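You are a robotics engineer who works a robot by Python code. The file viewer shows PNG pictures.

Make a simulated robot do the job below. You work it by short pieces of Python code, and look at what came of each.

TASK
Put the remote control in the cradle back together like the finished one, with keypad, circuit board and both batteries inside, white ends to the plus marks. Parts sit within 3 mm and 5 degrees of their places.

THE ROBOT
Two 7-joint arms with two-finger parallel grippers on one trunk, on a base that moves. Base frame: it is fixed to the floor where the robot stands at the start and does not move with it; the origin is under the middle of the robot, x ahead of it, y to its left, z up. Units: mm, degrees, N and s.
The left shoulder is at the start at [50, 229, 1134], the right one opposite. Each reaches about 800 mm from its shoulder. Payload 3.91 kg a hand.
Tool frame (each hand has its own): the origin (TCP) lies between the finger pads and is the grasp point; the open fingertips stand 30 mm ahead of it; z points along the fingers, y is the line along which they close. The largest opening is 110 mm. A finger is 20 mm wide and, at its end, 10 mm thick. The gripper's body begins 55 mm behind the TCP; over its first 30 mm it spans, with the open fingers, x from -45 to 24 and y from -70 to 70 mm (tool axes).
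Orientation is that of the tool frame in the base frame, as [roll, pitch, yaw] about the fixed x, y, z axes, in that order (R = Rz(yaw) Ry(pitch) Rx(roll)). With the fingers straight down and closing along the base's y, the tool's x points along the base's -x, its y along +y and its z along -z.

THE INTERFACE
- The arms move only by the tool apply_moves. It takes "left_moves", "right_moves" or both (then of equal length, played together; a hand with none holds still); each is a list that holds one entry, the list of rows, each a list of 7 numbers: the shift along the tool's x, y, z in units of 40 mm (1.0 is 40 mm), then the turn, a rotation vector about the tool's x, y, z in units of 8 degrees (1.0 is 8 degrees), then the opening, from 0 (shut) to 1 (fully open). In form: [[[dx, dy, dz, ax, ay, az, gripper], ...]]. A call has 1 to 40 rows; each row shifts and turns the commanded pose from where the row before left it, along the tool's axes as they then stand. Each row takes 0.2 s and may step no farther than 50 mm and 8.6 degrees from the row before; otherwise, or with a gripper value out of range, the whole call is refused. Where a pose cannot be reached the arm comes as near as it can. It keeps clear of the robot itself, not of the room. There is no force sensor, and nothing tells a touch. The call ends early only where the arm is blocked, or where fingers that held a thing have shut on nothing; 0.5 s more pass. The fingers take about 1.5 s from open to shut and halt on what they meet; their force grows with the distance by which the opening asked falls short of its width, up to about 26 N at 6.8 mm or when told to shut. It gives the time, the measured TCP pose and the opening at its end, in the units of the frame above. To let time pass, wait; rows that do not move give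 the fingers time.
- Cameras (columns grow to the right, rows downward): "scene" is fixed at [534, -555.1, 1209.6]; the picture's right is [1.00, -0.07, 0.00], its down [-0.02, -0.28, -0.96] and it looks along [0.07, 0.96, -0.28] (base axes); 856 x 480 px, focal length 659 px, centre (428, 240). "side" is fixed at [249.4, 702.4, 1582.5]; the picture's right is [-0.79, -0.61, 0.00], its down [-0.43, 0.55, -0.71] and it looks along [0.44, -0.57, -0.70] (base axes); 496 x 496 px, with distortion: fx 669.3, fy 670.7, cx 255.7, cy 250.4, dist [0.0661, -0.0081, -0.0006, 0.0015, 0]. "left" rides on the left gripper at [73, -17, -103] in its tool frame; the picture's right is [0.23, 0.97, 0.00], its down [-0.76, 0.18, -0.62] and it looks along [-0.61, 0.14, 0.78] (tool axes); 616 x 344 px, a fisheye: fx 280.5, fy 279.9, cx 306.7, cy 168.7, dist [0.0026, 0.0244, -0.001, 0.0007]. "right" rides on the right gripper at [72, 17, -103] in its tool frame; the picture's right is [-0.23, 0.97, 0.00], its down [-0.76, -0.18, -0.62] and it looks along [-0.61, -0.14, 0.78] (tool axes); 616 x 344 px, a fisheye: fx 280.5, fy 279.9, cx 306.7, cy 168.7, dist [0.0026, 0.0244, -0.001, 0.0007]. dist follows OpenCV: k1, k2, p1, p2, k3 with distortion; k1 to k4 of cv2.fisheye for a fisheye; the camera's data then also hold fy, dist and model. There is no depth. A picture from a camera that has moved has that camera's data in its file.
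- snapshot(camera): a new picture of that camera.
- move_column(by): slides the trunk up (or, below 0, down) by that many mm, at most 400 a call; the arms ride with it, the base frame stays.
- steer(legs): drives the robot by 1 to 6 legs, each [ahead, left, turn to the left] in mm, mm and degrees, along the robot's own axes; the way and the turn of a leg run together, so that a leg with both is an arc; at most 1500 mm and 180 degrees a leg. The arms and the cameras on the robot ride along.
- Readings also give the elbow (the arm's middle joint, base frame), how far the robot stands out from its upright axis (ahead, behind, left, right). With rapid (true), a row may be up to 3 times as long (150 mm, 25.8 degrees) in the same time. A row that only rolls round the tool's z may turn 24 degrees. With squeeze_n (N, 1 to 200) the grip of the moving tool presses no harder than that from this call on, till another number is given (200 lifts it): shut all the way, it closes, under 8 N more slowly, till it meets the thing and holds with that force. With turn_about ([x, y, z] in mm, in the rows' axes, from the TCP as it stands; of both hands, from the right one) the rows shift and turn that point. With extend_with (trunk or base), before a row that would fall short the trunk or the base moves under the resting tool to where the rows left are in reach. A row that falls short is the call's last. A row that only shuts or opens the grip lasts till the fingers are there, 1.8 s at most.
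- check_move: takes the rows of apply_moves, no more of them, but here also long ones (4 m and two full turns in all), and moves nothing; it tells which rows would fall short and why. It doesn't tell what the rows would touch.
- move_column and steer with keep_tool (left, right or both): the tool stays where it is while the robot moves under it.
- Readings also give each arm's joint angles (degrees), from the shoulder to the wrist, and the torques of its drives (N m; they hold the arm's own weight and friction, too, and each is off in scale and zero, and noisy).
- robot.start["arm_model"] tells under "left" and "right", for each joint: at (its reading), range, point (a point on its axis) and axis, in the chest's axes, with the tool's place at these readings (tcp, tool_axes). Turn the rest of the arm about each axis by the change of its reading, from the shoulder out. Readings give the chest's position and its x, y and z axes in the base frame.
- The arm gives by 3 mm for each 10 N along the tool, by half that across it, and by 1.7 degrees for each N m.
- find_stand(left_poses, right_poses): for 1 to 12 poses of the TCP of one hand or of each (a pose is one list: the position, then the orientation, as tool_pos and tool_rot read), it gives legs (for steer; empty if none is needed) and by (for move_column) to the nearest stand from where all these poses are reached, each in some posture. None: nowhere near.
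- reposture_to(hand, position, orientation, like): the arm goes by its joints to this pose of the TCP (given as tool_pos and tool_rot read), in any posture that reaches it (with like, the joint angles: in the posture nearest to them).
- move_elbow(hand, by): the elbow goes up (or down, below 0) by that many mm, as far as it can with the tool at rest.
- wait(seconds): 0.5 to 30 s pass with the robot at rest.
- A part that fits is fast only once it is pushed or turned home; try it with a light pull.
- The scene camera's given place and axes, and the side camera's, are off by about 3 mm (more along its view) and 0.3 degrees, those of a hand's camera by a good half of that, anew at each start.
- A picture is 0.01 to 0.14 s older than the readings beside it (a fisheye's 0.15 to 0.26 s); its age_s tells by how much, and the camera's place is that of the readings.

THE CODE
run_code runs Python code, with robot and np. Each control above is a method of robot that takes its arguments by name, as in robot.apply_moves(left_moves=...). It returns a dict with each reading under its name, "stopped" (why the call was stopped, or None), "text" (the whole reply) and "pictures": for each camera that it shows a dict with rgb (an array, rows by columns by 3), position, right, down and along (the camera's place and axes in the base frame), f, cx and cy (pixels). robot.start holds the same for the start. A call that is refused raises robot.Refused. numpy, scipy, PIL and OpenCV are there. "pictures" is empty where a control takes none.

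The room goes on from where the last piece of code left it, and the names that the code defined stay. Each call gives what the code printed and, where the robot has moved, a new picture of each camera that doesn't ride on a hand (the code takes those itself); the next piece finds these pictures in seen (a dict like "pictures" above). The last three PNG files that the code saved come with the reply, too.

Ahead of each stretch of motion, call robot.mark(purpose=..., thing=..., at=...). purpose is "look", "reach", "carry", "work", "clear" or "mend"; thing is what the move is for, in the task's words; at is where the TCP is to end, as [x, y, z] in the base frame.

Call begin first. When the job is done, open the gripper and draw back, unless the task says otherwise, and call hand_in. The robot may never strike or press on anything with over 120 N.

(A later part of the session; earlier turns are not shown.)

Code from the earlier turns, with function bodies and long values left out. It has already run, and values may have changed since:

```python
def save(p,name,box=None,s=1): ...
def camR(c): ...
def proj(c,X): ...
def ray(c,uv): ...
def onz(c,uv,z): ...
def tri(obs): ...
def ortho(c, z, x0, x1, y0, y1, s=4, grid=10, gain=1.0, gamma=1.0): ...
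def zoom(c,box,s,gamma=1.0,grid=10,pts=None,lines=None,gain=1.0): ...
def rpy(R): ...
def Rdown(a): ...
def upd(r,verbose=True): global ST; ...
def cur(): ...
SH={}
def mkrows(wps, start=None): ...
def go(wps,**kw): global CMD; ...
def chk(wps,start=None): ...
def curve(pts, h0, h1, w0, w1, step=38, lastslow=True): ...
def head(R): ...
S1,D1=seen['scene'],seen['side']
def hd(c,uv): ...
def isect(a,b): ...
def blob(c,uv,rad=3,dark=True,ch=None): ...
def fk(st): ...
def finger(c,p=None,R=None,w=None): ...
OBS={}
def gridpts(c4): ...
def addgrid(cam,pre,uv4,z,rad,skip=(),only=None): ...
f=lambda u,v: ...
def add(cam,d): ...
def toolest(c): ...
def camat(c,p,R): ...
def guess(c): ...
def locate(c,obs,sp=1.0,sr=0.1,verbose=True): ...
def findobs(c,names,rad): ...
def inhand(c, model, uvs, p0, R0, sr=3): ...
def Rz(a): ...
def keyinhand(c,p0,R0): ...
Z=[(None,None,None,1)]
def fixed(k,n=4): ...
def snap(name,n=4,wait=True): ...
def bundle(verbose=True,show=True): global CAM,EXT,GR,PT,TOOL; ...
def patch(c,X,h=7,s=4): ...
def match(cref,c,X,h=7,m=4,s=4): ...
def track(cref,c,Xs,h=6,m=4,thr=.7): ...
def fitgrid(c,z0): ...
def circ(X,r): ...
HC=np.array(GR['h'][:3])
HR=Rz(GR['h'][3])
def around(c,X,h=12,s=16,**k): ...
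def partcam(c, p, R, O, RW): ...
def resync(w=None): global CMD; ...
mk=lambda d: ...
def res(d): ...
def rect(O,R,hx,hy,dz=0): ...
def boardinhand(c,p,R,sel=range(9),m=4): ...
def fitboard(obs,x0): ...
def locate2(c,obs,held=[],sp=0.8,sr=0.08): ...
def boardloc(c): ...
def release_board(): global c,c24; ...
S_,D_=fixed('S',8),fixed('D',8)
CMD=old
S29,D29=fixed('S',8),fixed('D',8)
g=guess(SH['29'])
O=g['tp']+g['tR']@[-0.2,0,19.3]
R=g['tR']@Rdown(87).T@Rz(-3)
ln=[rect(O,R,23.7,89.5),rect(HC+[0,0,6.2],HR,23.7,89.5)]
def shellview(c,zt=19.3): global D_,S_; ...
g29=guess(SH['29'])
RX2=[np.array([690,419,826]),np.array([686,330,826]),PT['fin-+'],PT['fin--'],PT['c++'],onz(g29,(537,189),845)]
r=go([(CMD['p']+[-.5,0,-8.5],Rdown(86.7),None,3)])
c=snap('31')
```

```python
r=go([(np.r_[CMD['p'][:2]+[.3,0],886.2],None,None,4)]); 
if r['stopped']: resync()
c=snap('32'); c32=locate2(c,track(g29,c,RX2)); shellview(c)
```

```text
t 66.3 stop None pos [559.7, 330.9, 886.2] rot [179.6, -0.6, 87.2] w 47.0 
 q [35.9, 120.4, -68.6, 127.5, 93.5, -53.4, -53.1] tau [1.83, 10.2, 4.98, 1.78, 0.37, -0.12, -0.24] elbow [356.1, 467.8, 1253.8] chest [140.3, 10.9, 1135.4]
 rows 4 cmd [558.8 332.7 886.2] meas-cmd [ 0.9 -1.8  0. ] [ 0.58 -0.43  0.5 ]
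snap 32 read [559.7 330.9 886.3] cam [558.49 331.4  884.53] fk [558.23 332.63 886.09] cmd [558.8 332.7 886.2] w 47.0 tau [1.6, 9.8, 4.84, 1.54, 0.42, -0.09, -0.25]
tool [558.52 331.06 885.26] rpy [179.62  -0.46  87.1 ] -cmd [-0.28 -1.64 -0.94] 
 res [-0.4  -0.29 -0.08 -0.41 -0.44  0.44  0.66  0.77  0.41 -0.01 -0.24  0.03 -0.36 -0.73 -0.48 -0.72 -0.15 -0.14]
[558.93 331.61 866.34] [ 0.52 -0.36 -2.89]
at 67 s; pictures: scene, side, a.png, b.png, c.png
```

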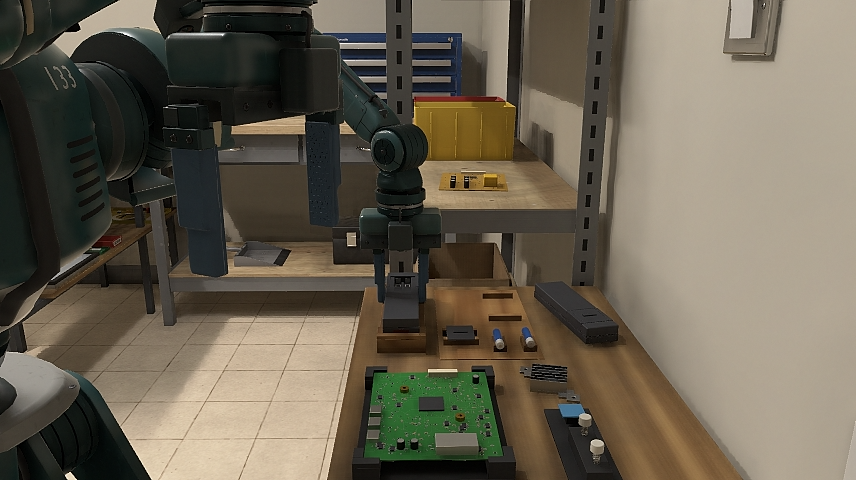

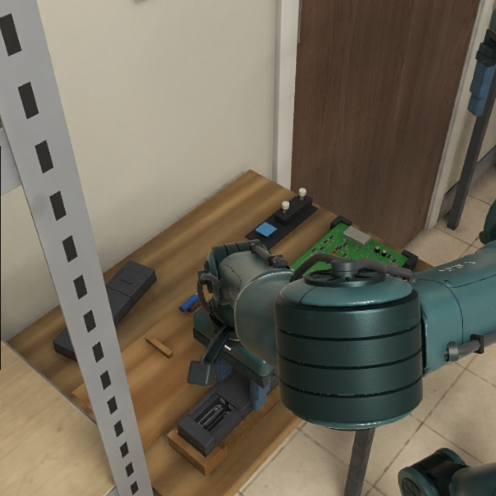

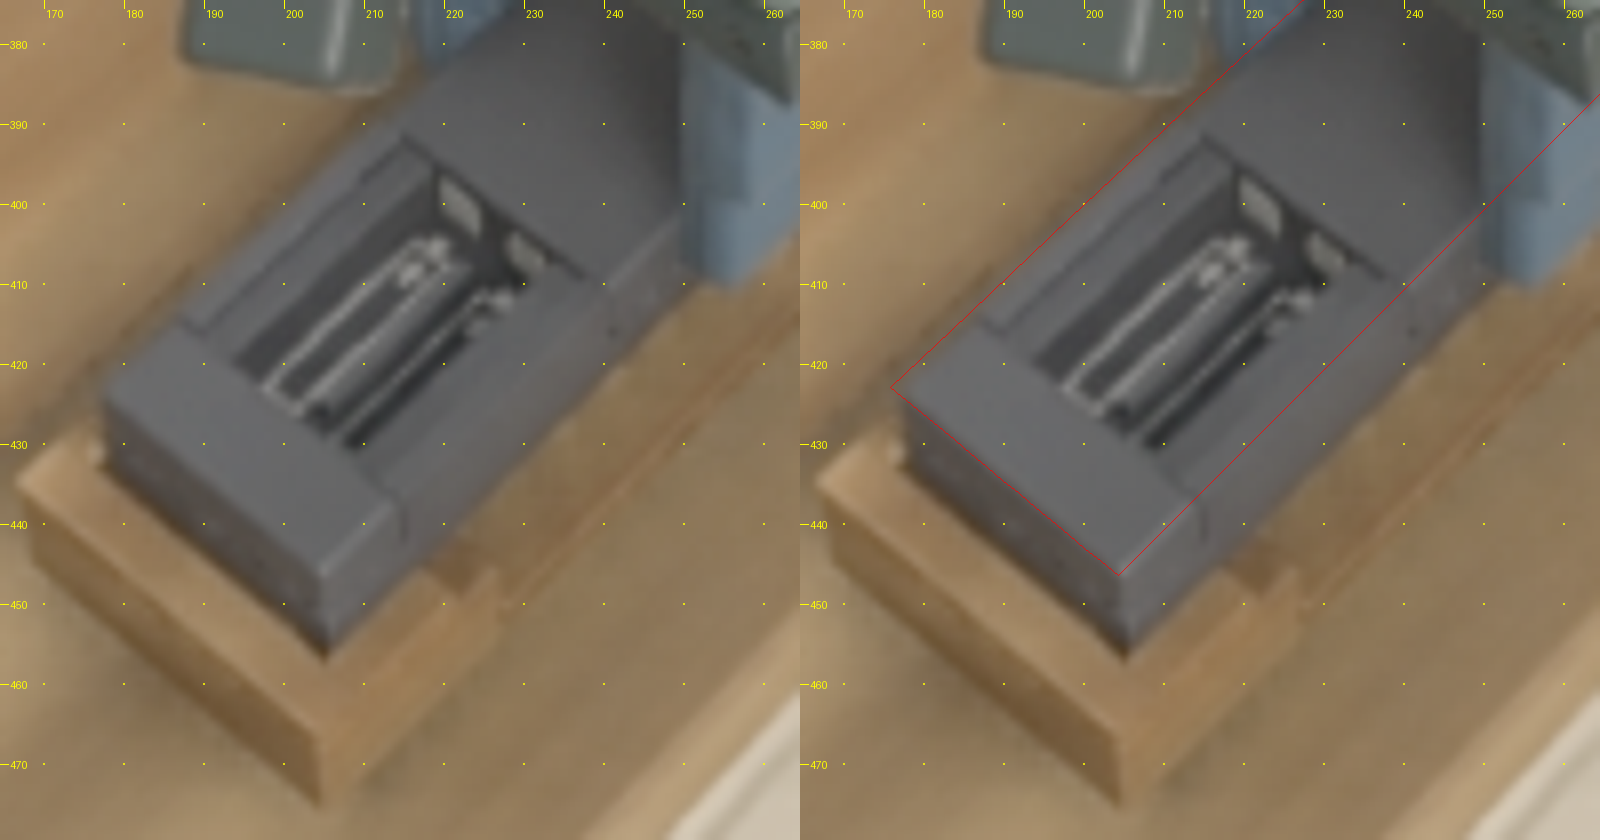

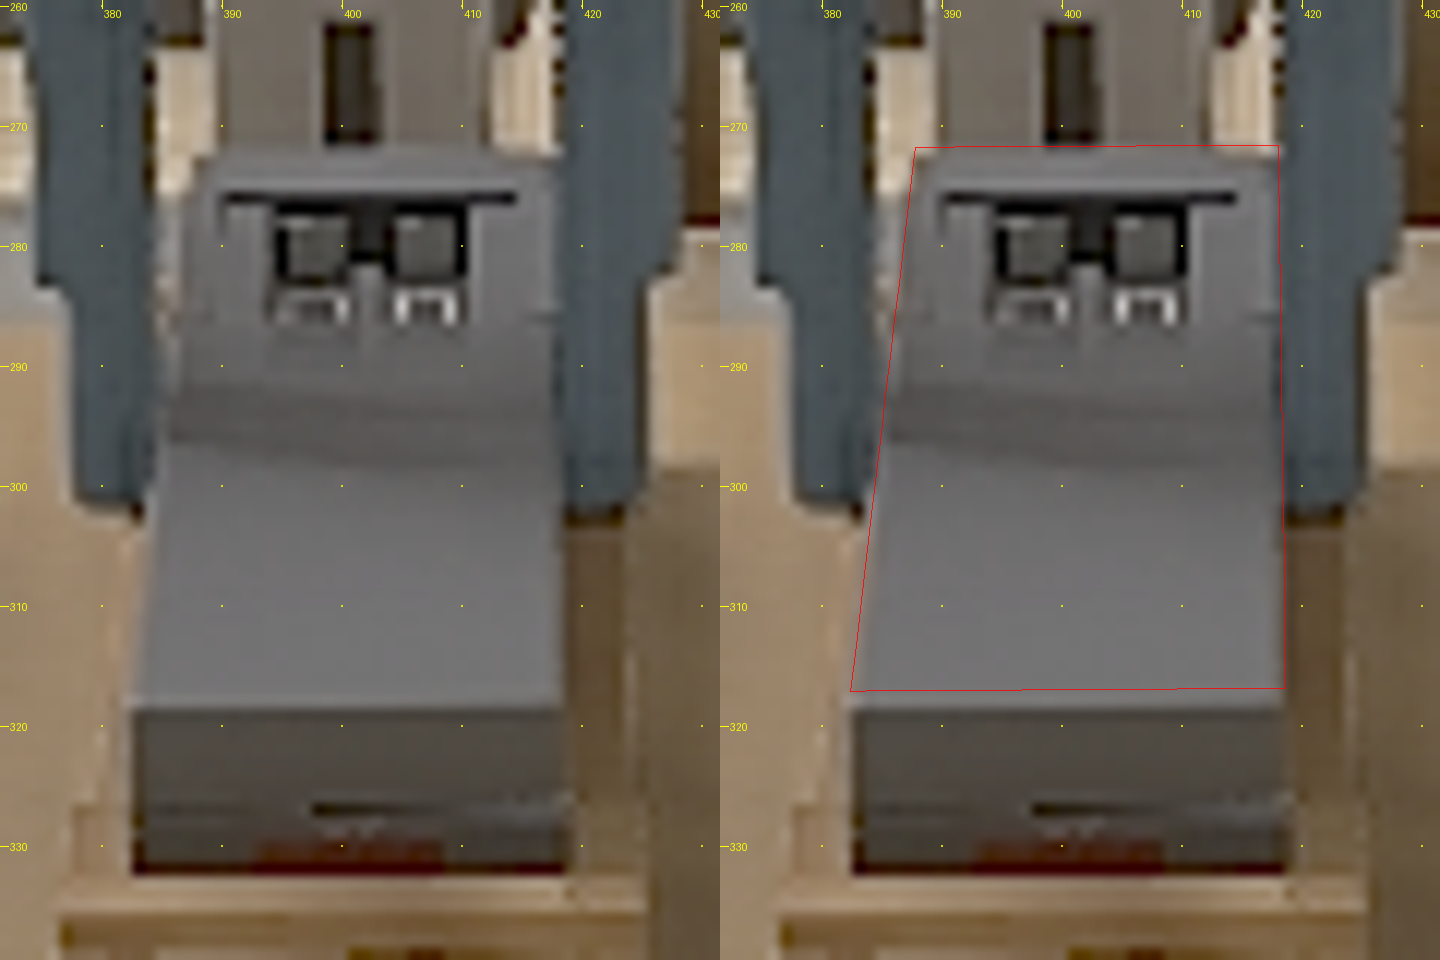

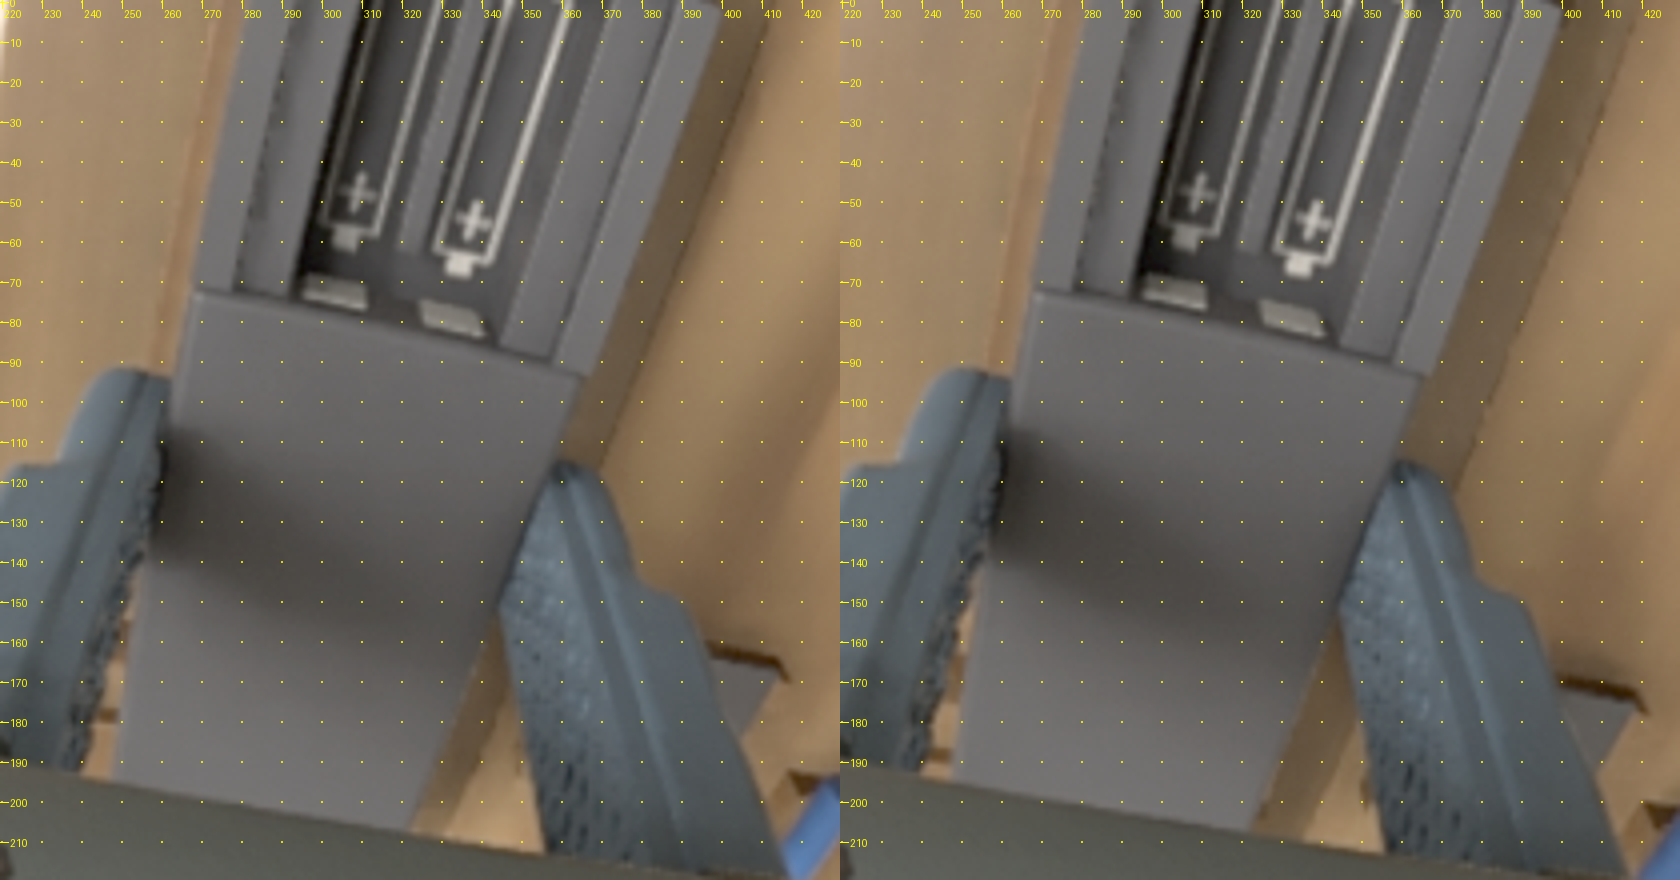

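```python
robot.mark(purpose='clear',thing='back shell of the remote control',at=[559.4,331,882])
r=go([(np.r_[CMD['p'][:2]+[.2,-1.0],881.3],None,None,2.5)]+Z+[(None,None,58,1)])
if r['stopped']: resync()
c=snap('33'); c33=locate2(c,track(g29,c,RX2)); shellview(c)
print('post',isect(hd(S_,(389,210)),hd(D_,(102.5,272))), isect(hd(S_,(389,210)),hd(D_,(132.5,405))),isect(hd(CAM['0'],(395,213)),hd(S_,(412,210))))
S_=fixed('S')
c2=CAM['2']; 
Sx=dict(CAM['S']);Sx['rgb']=S1['rgb']
Dx=dict(CAM['D']);Dx['rgb']=D_['rgb']
print('camera body',[c33['tR'].T@(onz(Dx,uv,z)-c33['tp']) for uv in [(186,384),(205,387),(190,358),(208,361)] for z in (985,1010)])
save(zoom(Dx,(170,320,250,400),10,.6,pts=[c33['position']]),'c.png')
```

```text
t 68.1 stop None pos [559.3, 332.0, 880.4] rot [-179.7, -0.2, 87.0] w 57.7 
 q [35.6, 119.4, -68.7, 126.7, 93.7, -53.6, -53.5] tau [1.38, 10.14, 5.06, -0.08, -0.08, -0.01, -0.07] elbow [360.9, 469.8, 1248.0] chest [139.9, 10.7, 1135.5]
 rows 5 cmd [559.  331.7 881.3] meas-cmd [ 0.3  0.3 -0.9] [0.22 0.29 0.3 ]
snap 33 read [559.3 332.1 880.4] cam [560.01 331.12 880.42] fk [559.02 332.   881.86] cmd [559.  331.7 881.3] w 57.7 tau [1.81, 10.68, 4.93, -0.08, -0.04, -0.01, -0.04]
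tool [559.02 330.3  880.96] rpy [-179.72   -0.17   86.91] -cmd [ 0.02 -1.4  -0.34] 
 res [-0.2   0.08 -0.13 -0.23 -0.17  0.22  0.65  0.6  -0.11  0.09 -0.11 -0.25 -0.53 -1.8   0.09 -0.52 -0.21 -0.16]
[559.34 331.62 861.59] [ 0.21  0.3  -3.07]
post [545.17 501.49] [545.17 501.92] [582.82 495.36]
camera body [array([  95.33,  -10.3 , -103.71]), array([ 106.3 ,  -23.89, -128.61]), array([  84.98,  -28.05, -103.66]), array([  96.38,  -40.89, -128.56]), array([  68.84,   10.13, -103.89]), array([  80.92,   -4.32, -128.78]), array([  58.94,   -7.49, -103.83]), array([  71.43,  -21.19, -128.73])]
at 69 s; pictures: scene, side, a.png, b.png, c.png
```

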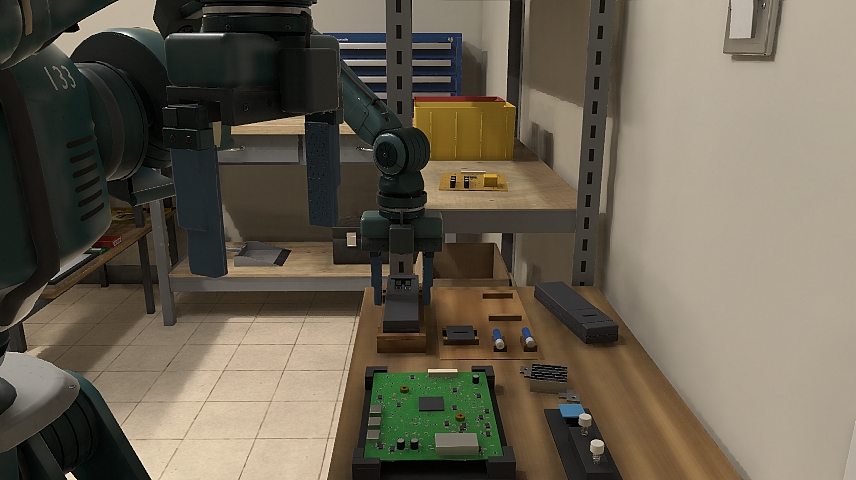

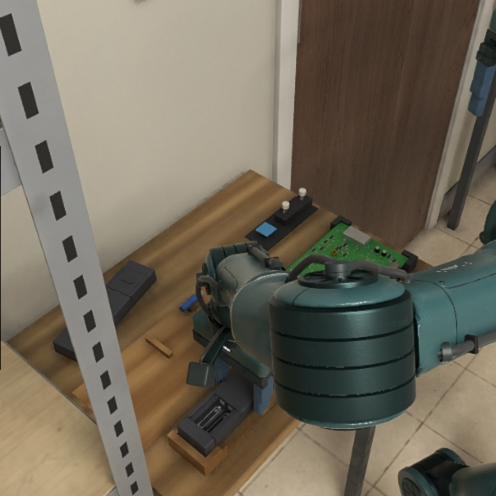

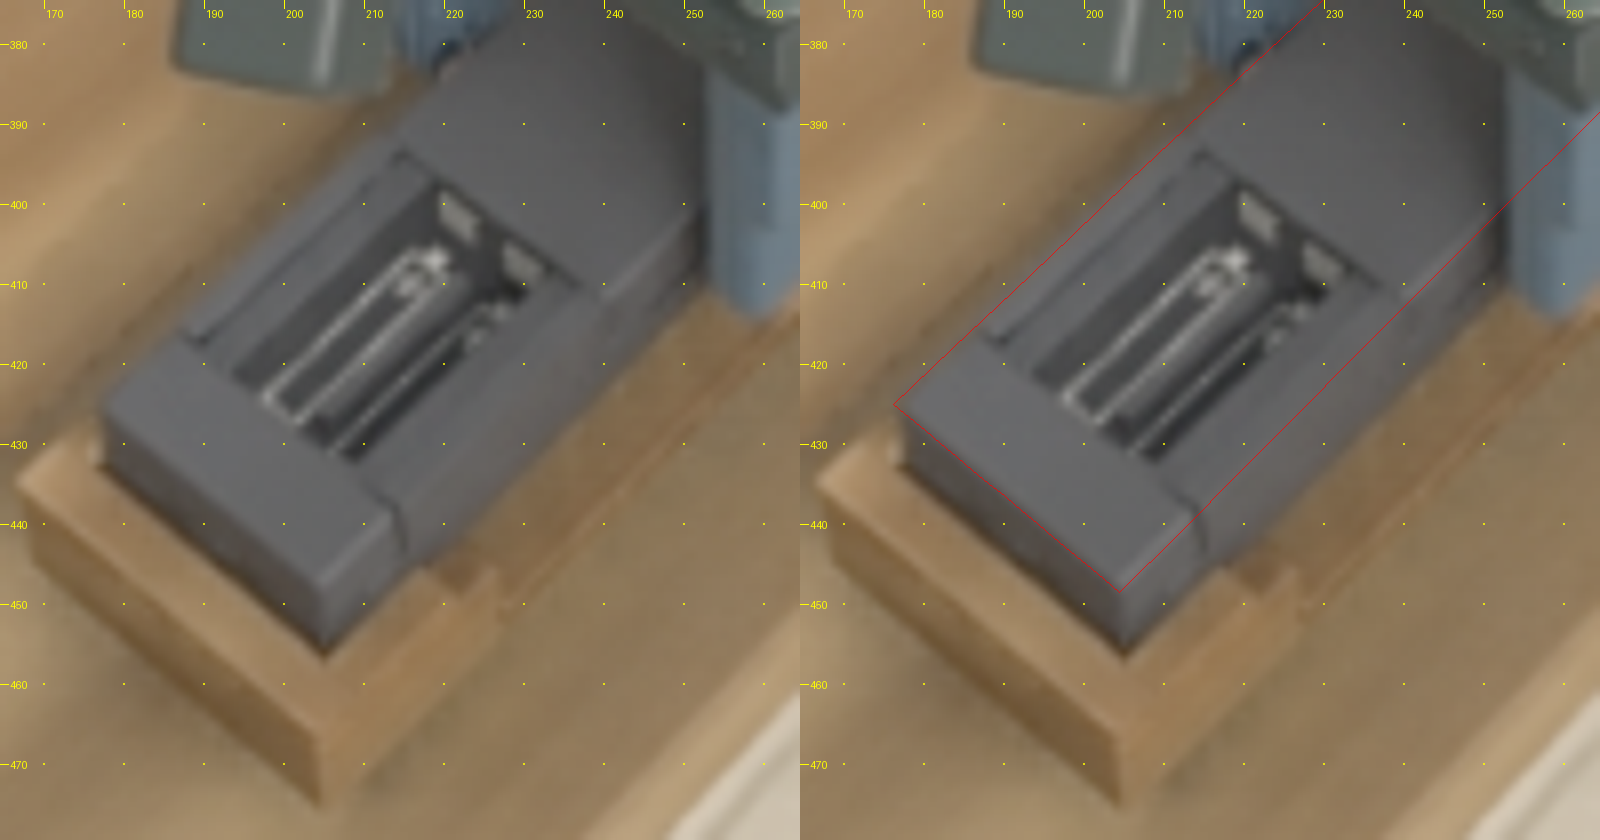

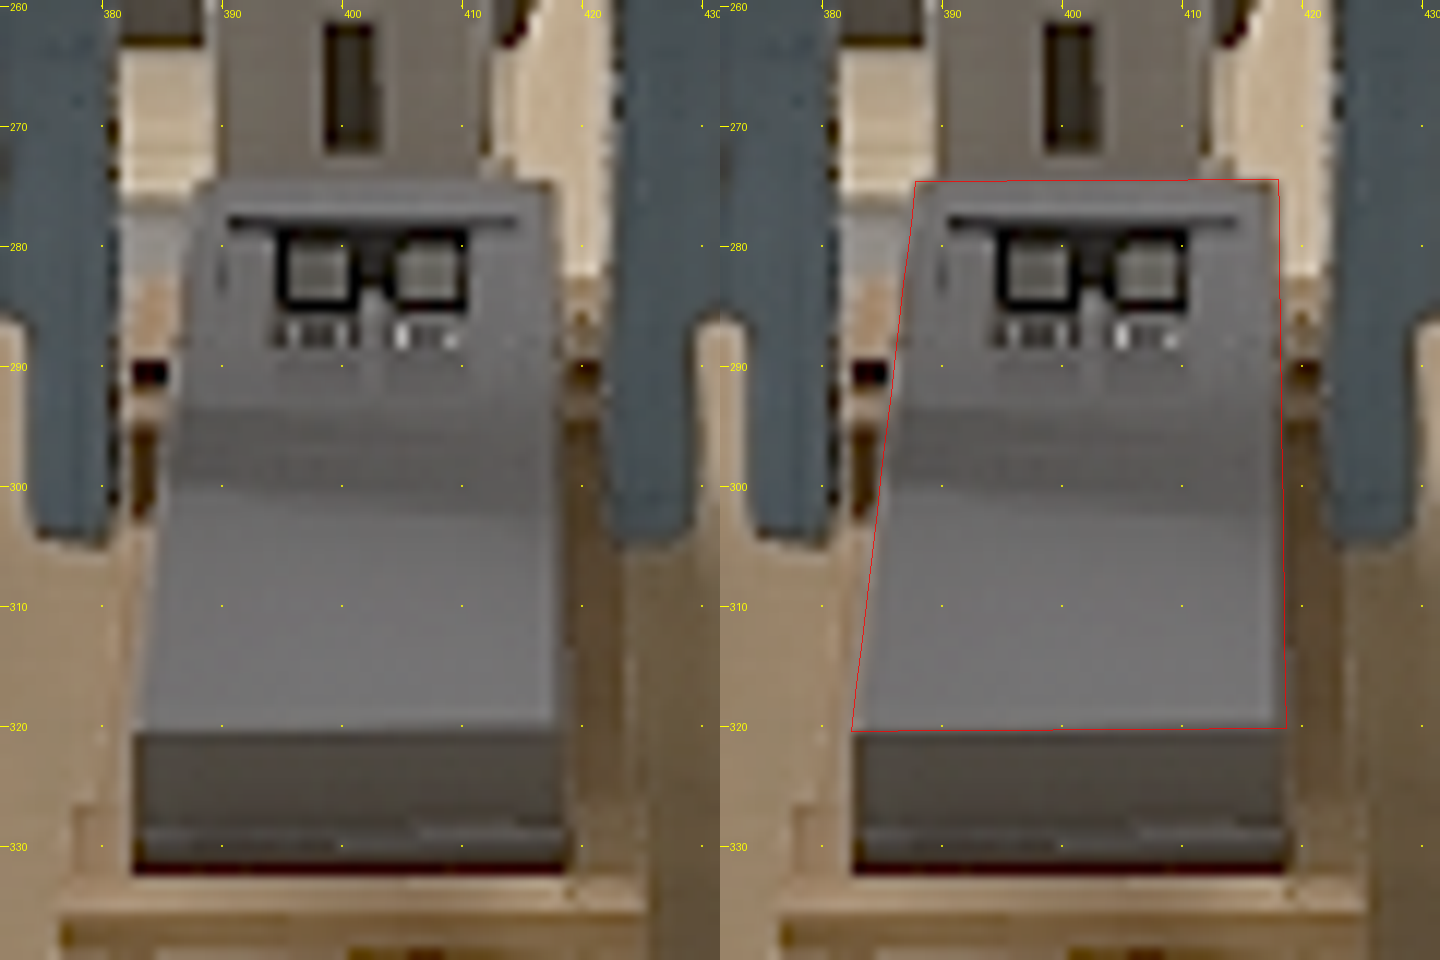

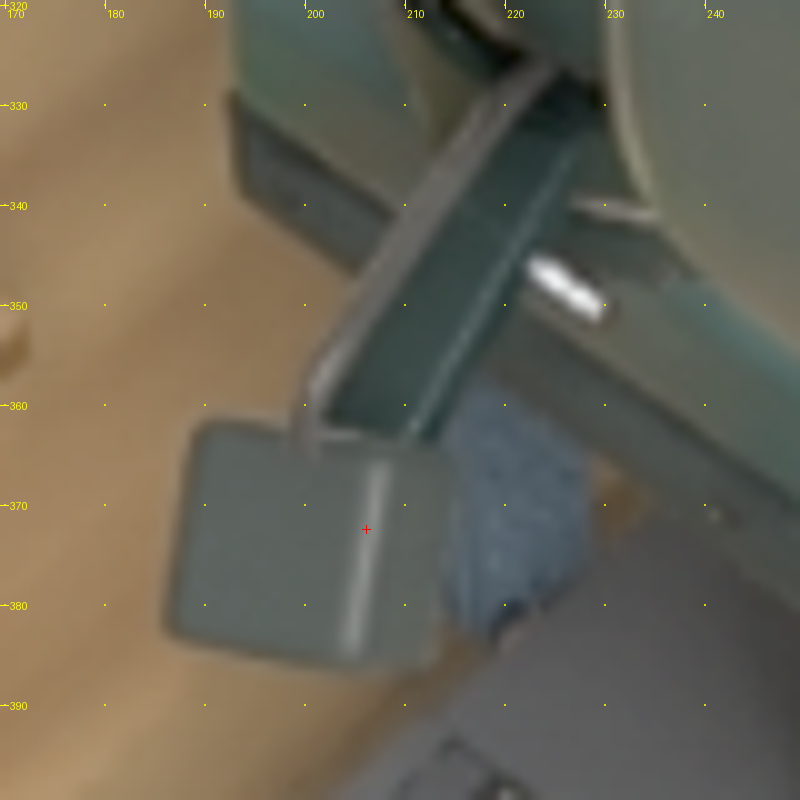

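```python
S33,D33=fixed('S',8),fixed('D',8)
CMD['R']=c33['tR']
robot.mark(purpose='reach',thing='first battery',at=[684,240,860])
w0=[([560,331,897],Rdown(87),None,16)]
old=dict(CMD); CMD=mkrows(w0)[1]; W=curve([[575,320,918],[680,245,915],[684,241,880]],87,87.5,58,26,step=30); CMD=old
r=go(w0+W); c=snap('34'); g=guess(c)
save(c,'a.png',s=2.4)
save(zoom(g,(240,40,440,170),7,0.7),'b.png')
```

```text
t 70.5 stop None pos [684.6, 238.6, 879.3] rot [179.7, -0.1, 87.4] w 26.5 
 q [33.7, 85.8, -42.8, 105.9, 83.9, -82.2, -45.3] tau [6.86, 11.37, 6.62, 1.63, -0.1, 0.06, -0.01] elbow [466.3, 442.5, 1112.3] chest [140.0, 10.8, 1135.5]
 rows 7 cmd [684. 241. 880.] meas-cmd [ 0.6 -2.4 -0.7] [ 0.09 -0.3  -0.1 ]
snap 34 read [684.4 238.9 879.5] cam [685.89 238.69 880.98] fk [684.45 240.53 881.43] cmd [684. 241. 880.] w 26.5 tau [6.46, 11.6, 6.88, 1.5, -0.01, 0.04, -0.04]
at 71 s; pictures: scene, side, a.png, b.png
```

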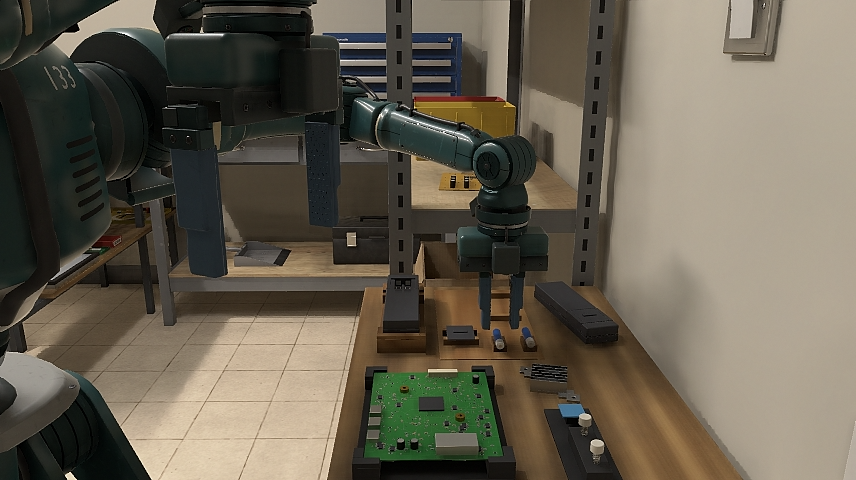

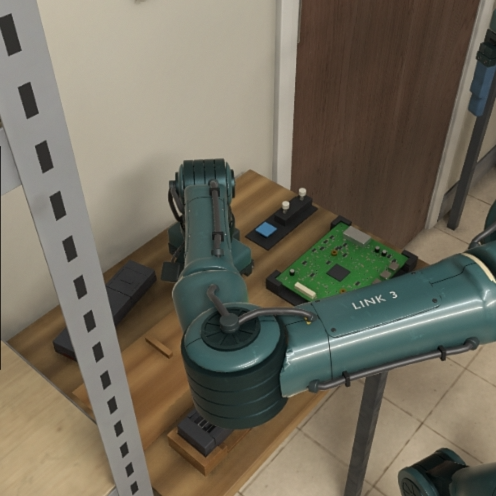

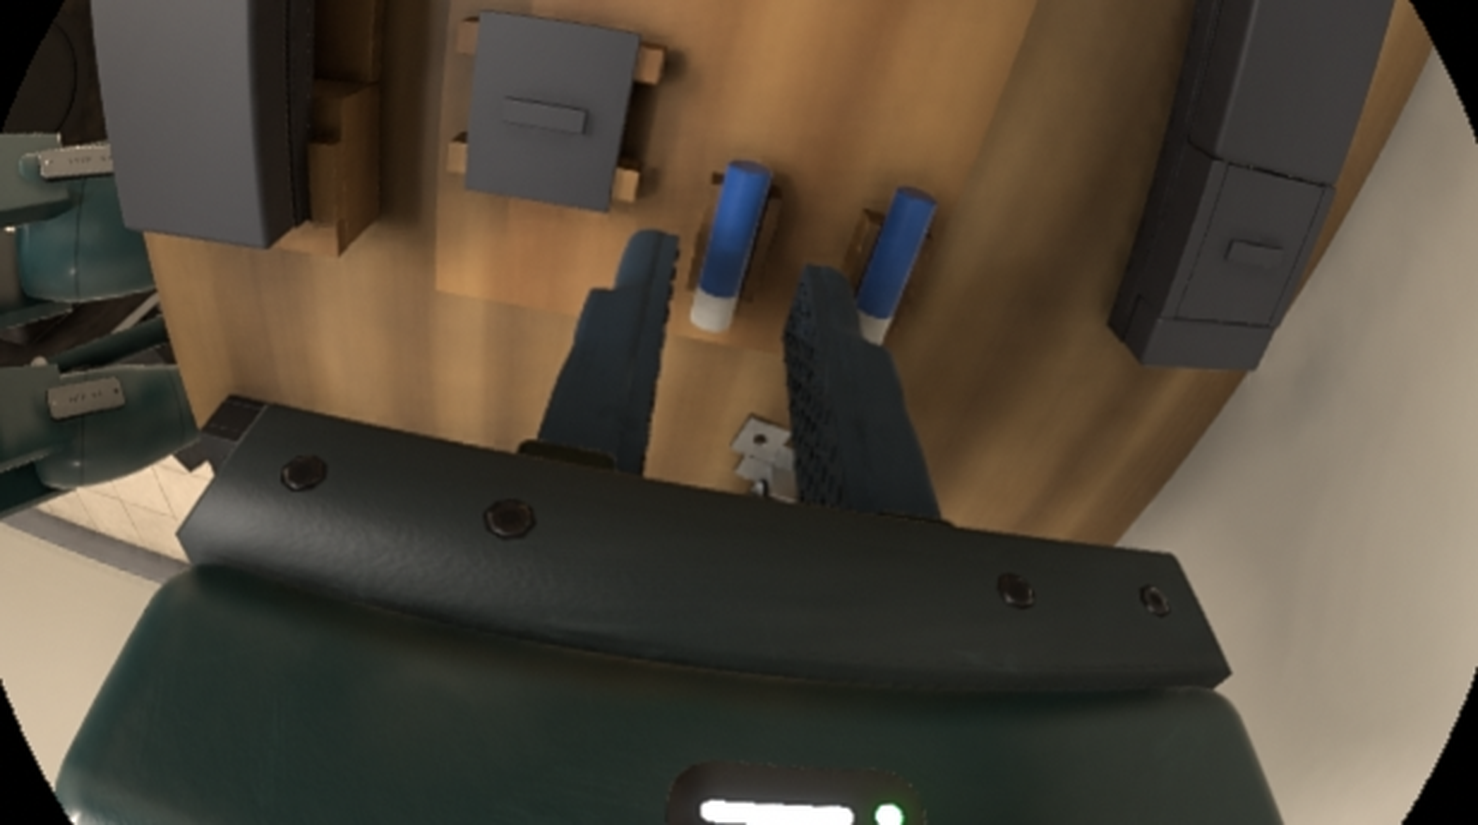

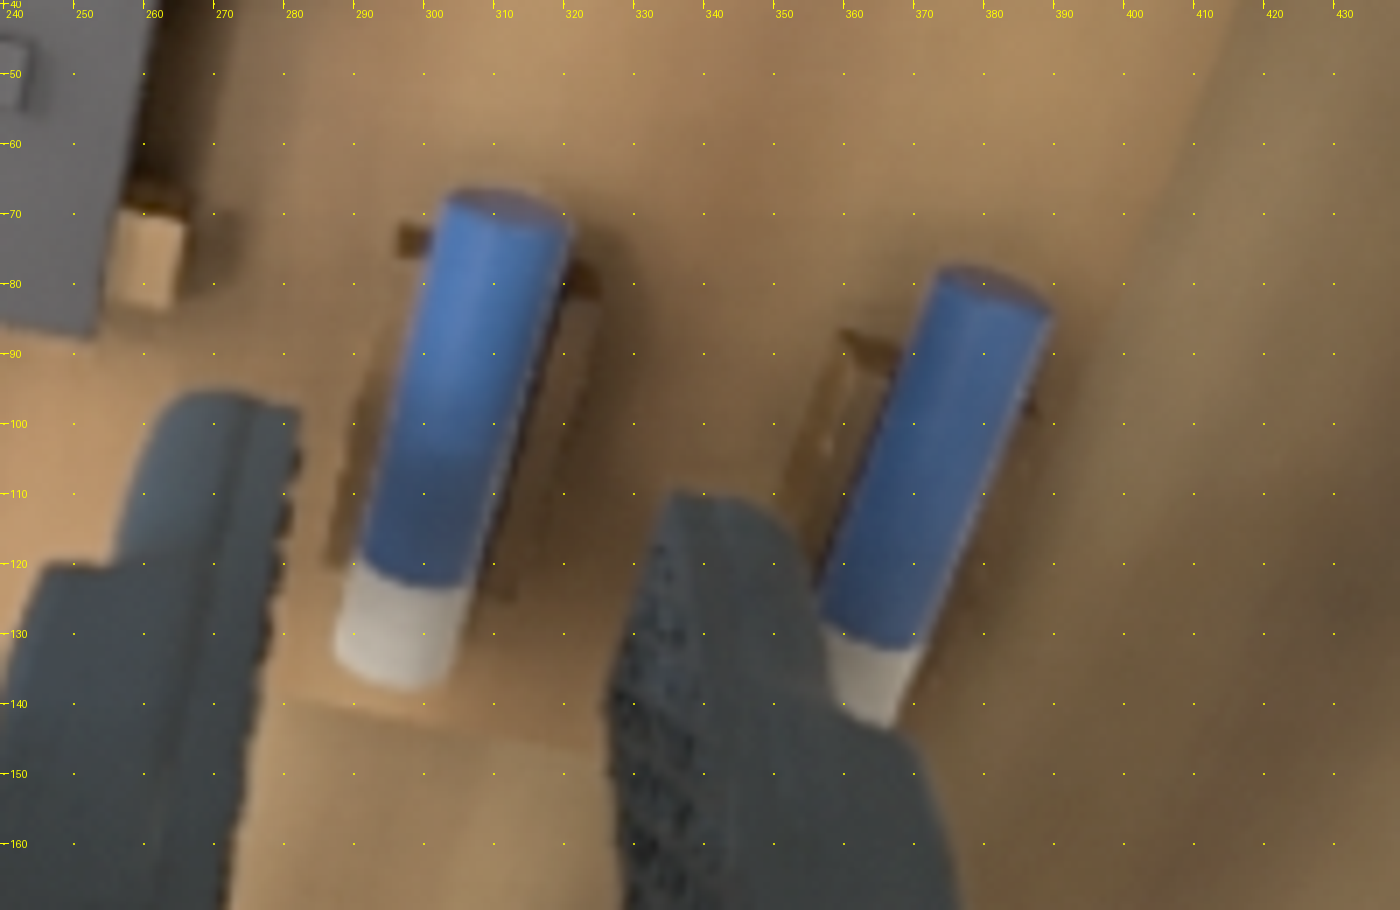

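```python
save(zoom(g,(40,0,290,130),6,0.7,pts=[PT[n] for n in ['c++','c-+','c--','c+-','tray--']]),'a.png')
save(zoom(g,(440,0,600,170),6,0.6,pts=[PT[n] for n in ['fin--','fin+-']]),'b.png')
g5=guess(SH['25'])
save(zoom(g5,(290,60,520,230),6,0.7,pts=[PT[n] for n in ['c++','c-+','c--','c+-','tray--','sh--','sh+-']]),'c.png')
```

```text
at 71 s; pictures: a.png, b.png, c.png
```

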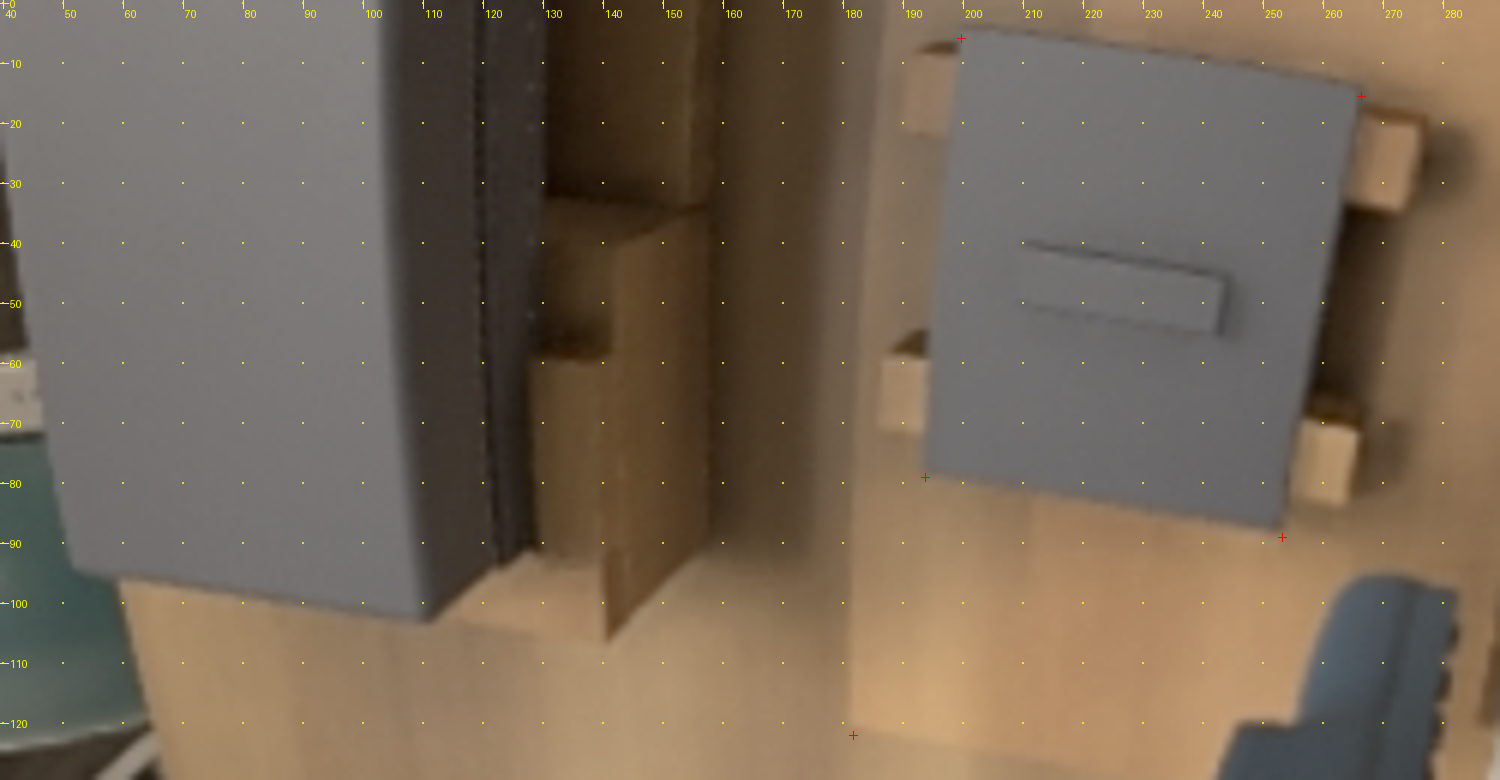

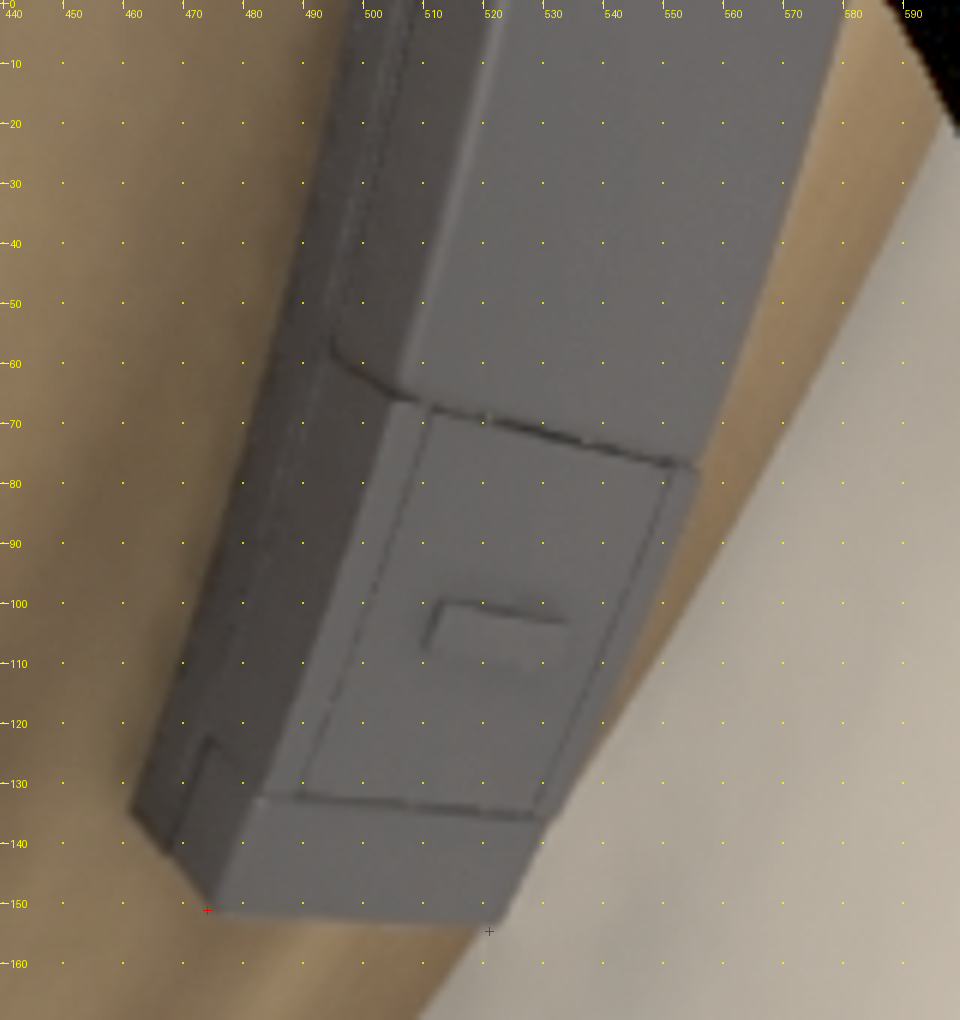

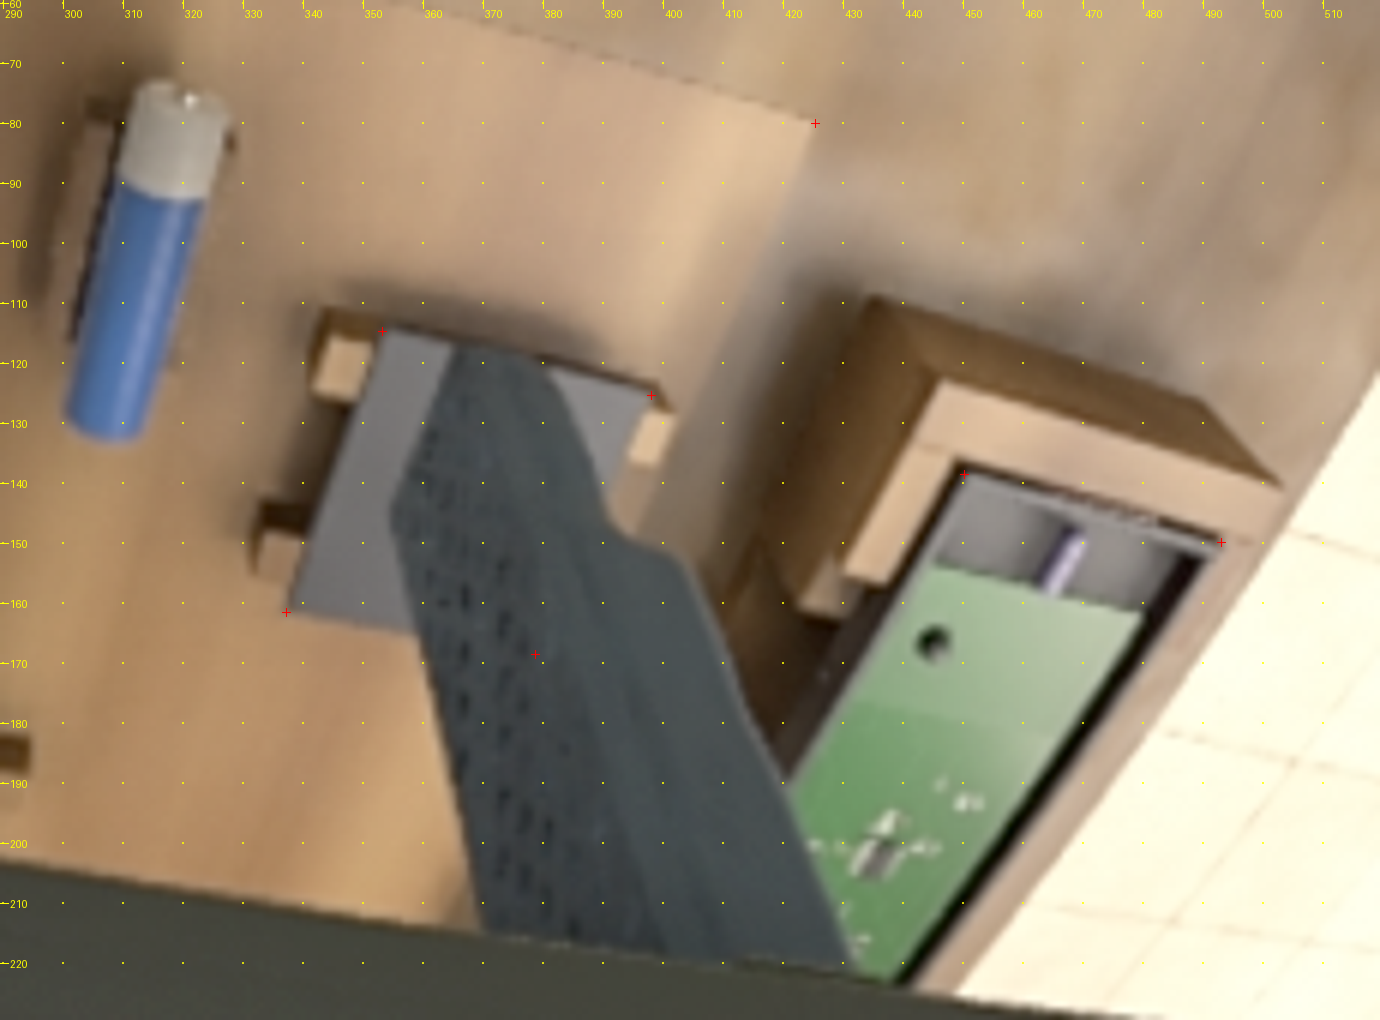

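```python
add('34',{'c-+':(200,4.2),'c++':(266.6,14.2),'c--':(193.6,77.8),'c+-':(253.2,88),'tray--':(181.3,121),'fin--':(475,151.3),'fin+-':(522.5,153.8),'Ab':(312,69.3),'Aw':(295.8,133.8),'Bb':(381.5,81.2),'hold0':(324.8,82.3),'hold1':(296.3,76),'cradle':(140.8,106.5),'cr1':(266.2,71.2)})
add('25',{'c+-':(353.3,114.2),'c++':(337.5,161.3),'c--':(398,124.5),'tray--':(425.5,80),'fin--':(146.3,89.5),'fin+-':(99,96),'sh+-':(450,138.3),'sh--':(493,150),'bs-+':(147.5,53),'bs++':(95.5,47),'Aw':(319.5,76.3),'Ab':(307,129.8),'Bw':(258.7,70.3),'Bb':(253,124.7),'cradle':(446.3,122.5)})
add('29',{'c++':(414.6,168.3),'fin-+':(592.5,77.5),'fin--':(509,230.3),'fin+-':(537,227.3),'Ab':(429.7,196.8),'Bb':(465.7,199.8)})
add('S',{'Aw':(499.7,345),'Bw':(530.2,343.5)}); add('D',{'Ab':(203.5,321),'Bb':(181.5,308.6)})
# keep the frame of the work so far: locate the new shots against the known points only
def locate_obs(k): return locate2(SH[k],[(PT[n],uv) for (cm,n),uv in OBS.items() if cm==k and n in PT])
for k in ['25','29','34']: CAM[k]=locate_obs(k)
print(g29['tp'])
for n in ['Ab','Aw','Bb','Bw','cradle']:
    X,e=tri([(CAM[cm],uv) for (cm,m),uv in OBS.items() if m==n]); PT[n]=X; print(n,X,e)
for a in 'AB':
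    d=PT[a+'b']-PT[a+'w']; print(a,(PT[a+'b']+PT[a+'w'])/2,np.linalg.norm(d),np.degrees(np.arctan2(d[1],d[0])))
for uv in [(493.5,345.3),(493.5,351.3),(506.5,345.3),(506.5,351.3)]:
    d=ray(CAM['S'],uv); print([CAM['S']['position']+d*(y-CAM['S']['position'][1])/d[1] for y in (225,)])
print(onz(CAM['34'],(324.8,82.3),829),onz(CAM['34'],(296.3,76),829),onz(CAM['34'],(296.5,71.5),820.8))
```

```text
tool [691.   228.05 909.78] rpy [179.99   0.11 -94.16] -cmd [ 1.    0.05 -2.22] 
 res [-0.72  1.27 -1.21  0.04  0.3   2.52 -0.68 -1.12  1.63  1.17 -1.86  0.31  0.99 -0.1   0.27 -1.14  0.   -3.14  1.28 -0.16 -0.18  0.18 -0.11  0.58
  0.18 -0.16]
tool [559.47 331.02 895.06] rpy [179.81  -0.2   87.02] -cmd [ 0.27 -1.58 -0.94] 
 res [ 0.21 -0.59 -0.    0.38  0.68 -0.92 -1.24  1.54  0.46 -0.54 -0.48  0.18 -0.21 -1.29]
tool [684.92 238.44 880.15] rpy [179.59  -0.13  87.35] -cmd [ 0.92 -2.56  0.15] 
 res [-0.99  0.28  0.15 -1.07 -0.15  0.42  0.6  -0.4   1.    0.96  0.44 -2.19 -1.48  2.28  0.   -1.16 -0.62 -0.01  0.54  0.37]
[559.11 331.45 895.44]
Ab [684.25 261.11 832.97] [array([-0.8,  0.6]), array([ 0.7, -0.6]), array([0.9, 0.5]), array([-0.4,  0.5])]
Aw [682.93 218.62 833.05] [array([ 0.1, -0.3]), array([ 0.5, -0.2]), array([ 0.2, -0.1])]
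Bb [724.71 262.95 833.24] [array([-0.3,  0.2]), array([ 0.3, -0.3]), array([0.4, 0.5]), array([-0.2,  0.4])]
Bw [723.69 220.64 832.72] [array([0.4, 0.1]), array([0.2, 0. ])]
cradle [585.93 229.8  843.98] [array([ 0., -0.]), array([0., 0.])]
A [683.59 239.86 833.01] 42.50921731881691 88.22161637542031
B [724.2  241.79 832.98] 42.3273762040977 88.61178931006592
[array([675.72, 225.  , 829.67])]
[array([675.98, 225.  , 821.02])]
[array([692.99, 225.  , 829.09])]
[array([693.3 , 225.  , 820.42])]
[693.78 253.82 829.  ] [676.95 254.61 829.  ] [676.84 254.58 820.8 ]
at 71 s; pictures: none, as the robot has not moved
```

```python
r=go([([683.1,241.7,866],Rdown(88.1),20,14),([683.1,241.7,859.3],None,None,7)]+Z+[(None,None,0,1)],squeeze_n=10)
if r['stopped']: resync()
c=snap('35')
RX3=[PT[n] for n in ['c--','c+-','fin--','fin+-','cradle']]+[onz(CAM['34'],(505,65.5),845),onz(CAM['34'],(110,103),862),onz(CAM['34'],f(760,439),823)]
c35=locate2(c,track(CAM['34'],c,RX3))
robot.mark(purpose='carry',thing='first battery',at=[556,380,892])
r=go([(CMD['p']+[0,0,8],None,None,5)])
if r['stopped']: resync()
c=snap('36')
save(np.hstack([zoom(SH['35'],(260,55,360,175),8,0.7),zoom(SH['36'],(260,55,360,175),8,0.7)]),'a.png')
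```

```text
t 72.6 stop None pos [685.3, 240.1, 859.5] rot [179.4, 0.2, 87.8] w 18.2 
 q [31.6, 85.5, -44.3, 105.2, 82.6, -78.3, -45.1] tau [6.04, 10.8, 6.22, 2.43, 0.58, -0.12, 0.03] elbow [467.5, 444.8, 1110.4] chest [140.1, 10.8, 1135.5]
 rows 5 cmd [683.1 241.7 859.3] meas-cmd [ 2.2 -1.6  0.2] [-0.22 -0.59 -0.3 ]
snap 35 read [685.3 240.1 859.5] cam [684.74 241.05 860.18] fk [683.92 241.42 860.07] cmd [683.1 241.7 859.3] w 18.2 tau [6.23, 10.57, 6.16, 2.16, 0.53, -0.26, 0.04]
weak [706.02 172.42 823.  ] 0.33594933
tool [684.62 239.7  858.8 ] rpy [179.38   0.21  87.68] -cmd [ 1.52 -2.   -0.5 ] 
 res [ 0.44  0.08  0.02  0.25  0.01 -0.57 -1.7   2.66  0.04  0.54  0.52 -1.13 -0.09 -0.64 -0.05 -1.45 -1.39 -0.25 -0.19 -1.07]
t 73.8 stop None pos [685.5, 240.1, 859.6] rot [179.8, 0.0, 87.6] w 18.1 
 q [31.7, 85.5, -44.2, 105.4, 82.7, -78.9, -45.1] tau [10.37, 13.72, 10.63, 3.43, 1.14, -0.48, 0.04] elbow [468.0, 443.5, 1108.2] chest [142.2, 10.6, 1134.1]
 rows 2 cmd [683.1 241.7 867.3] meas-cmd [ 2.4 -1.6 -7.7] [-0.01 -0.2  -0.5 ]
snap 36 read [685.5 240.1 859.6] cam [684.62 240.48 858.43] fk [684.69 241.5  858.92] cmd [683.1 241.7 867.3] w 18.1 tau [10.33, 13.77, 10.73, 3.89, 1.11, -0.57, 0.09]
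at 74 s; pictures: scene, side, a.png
```

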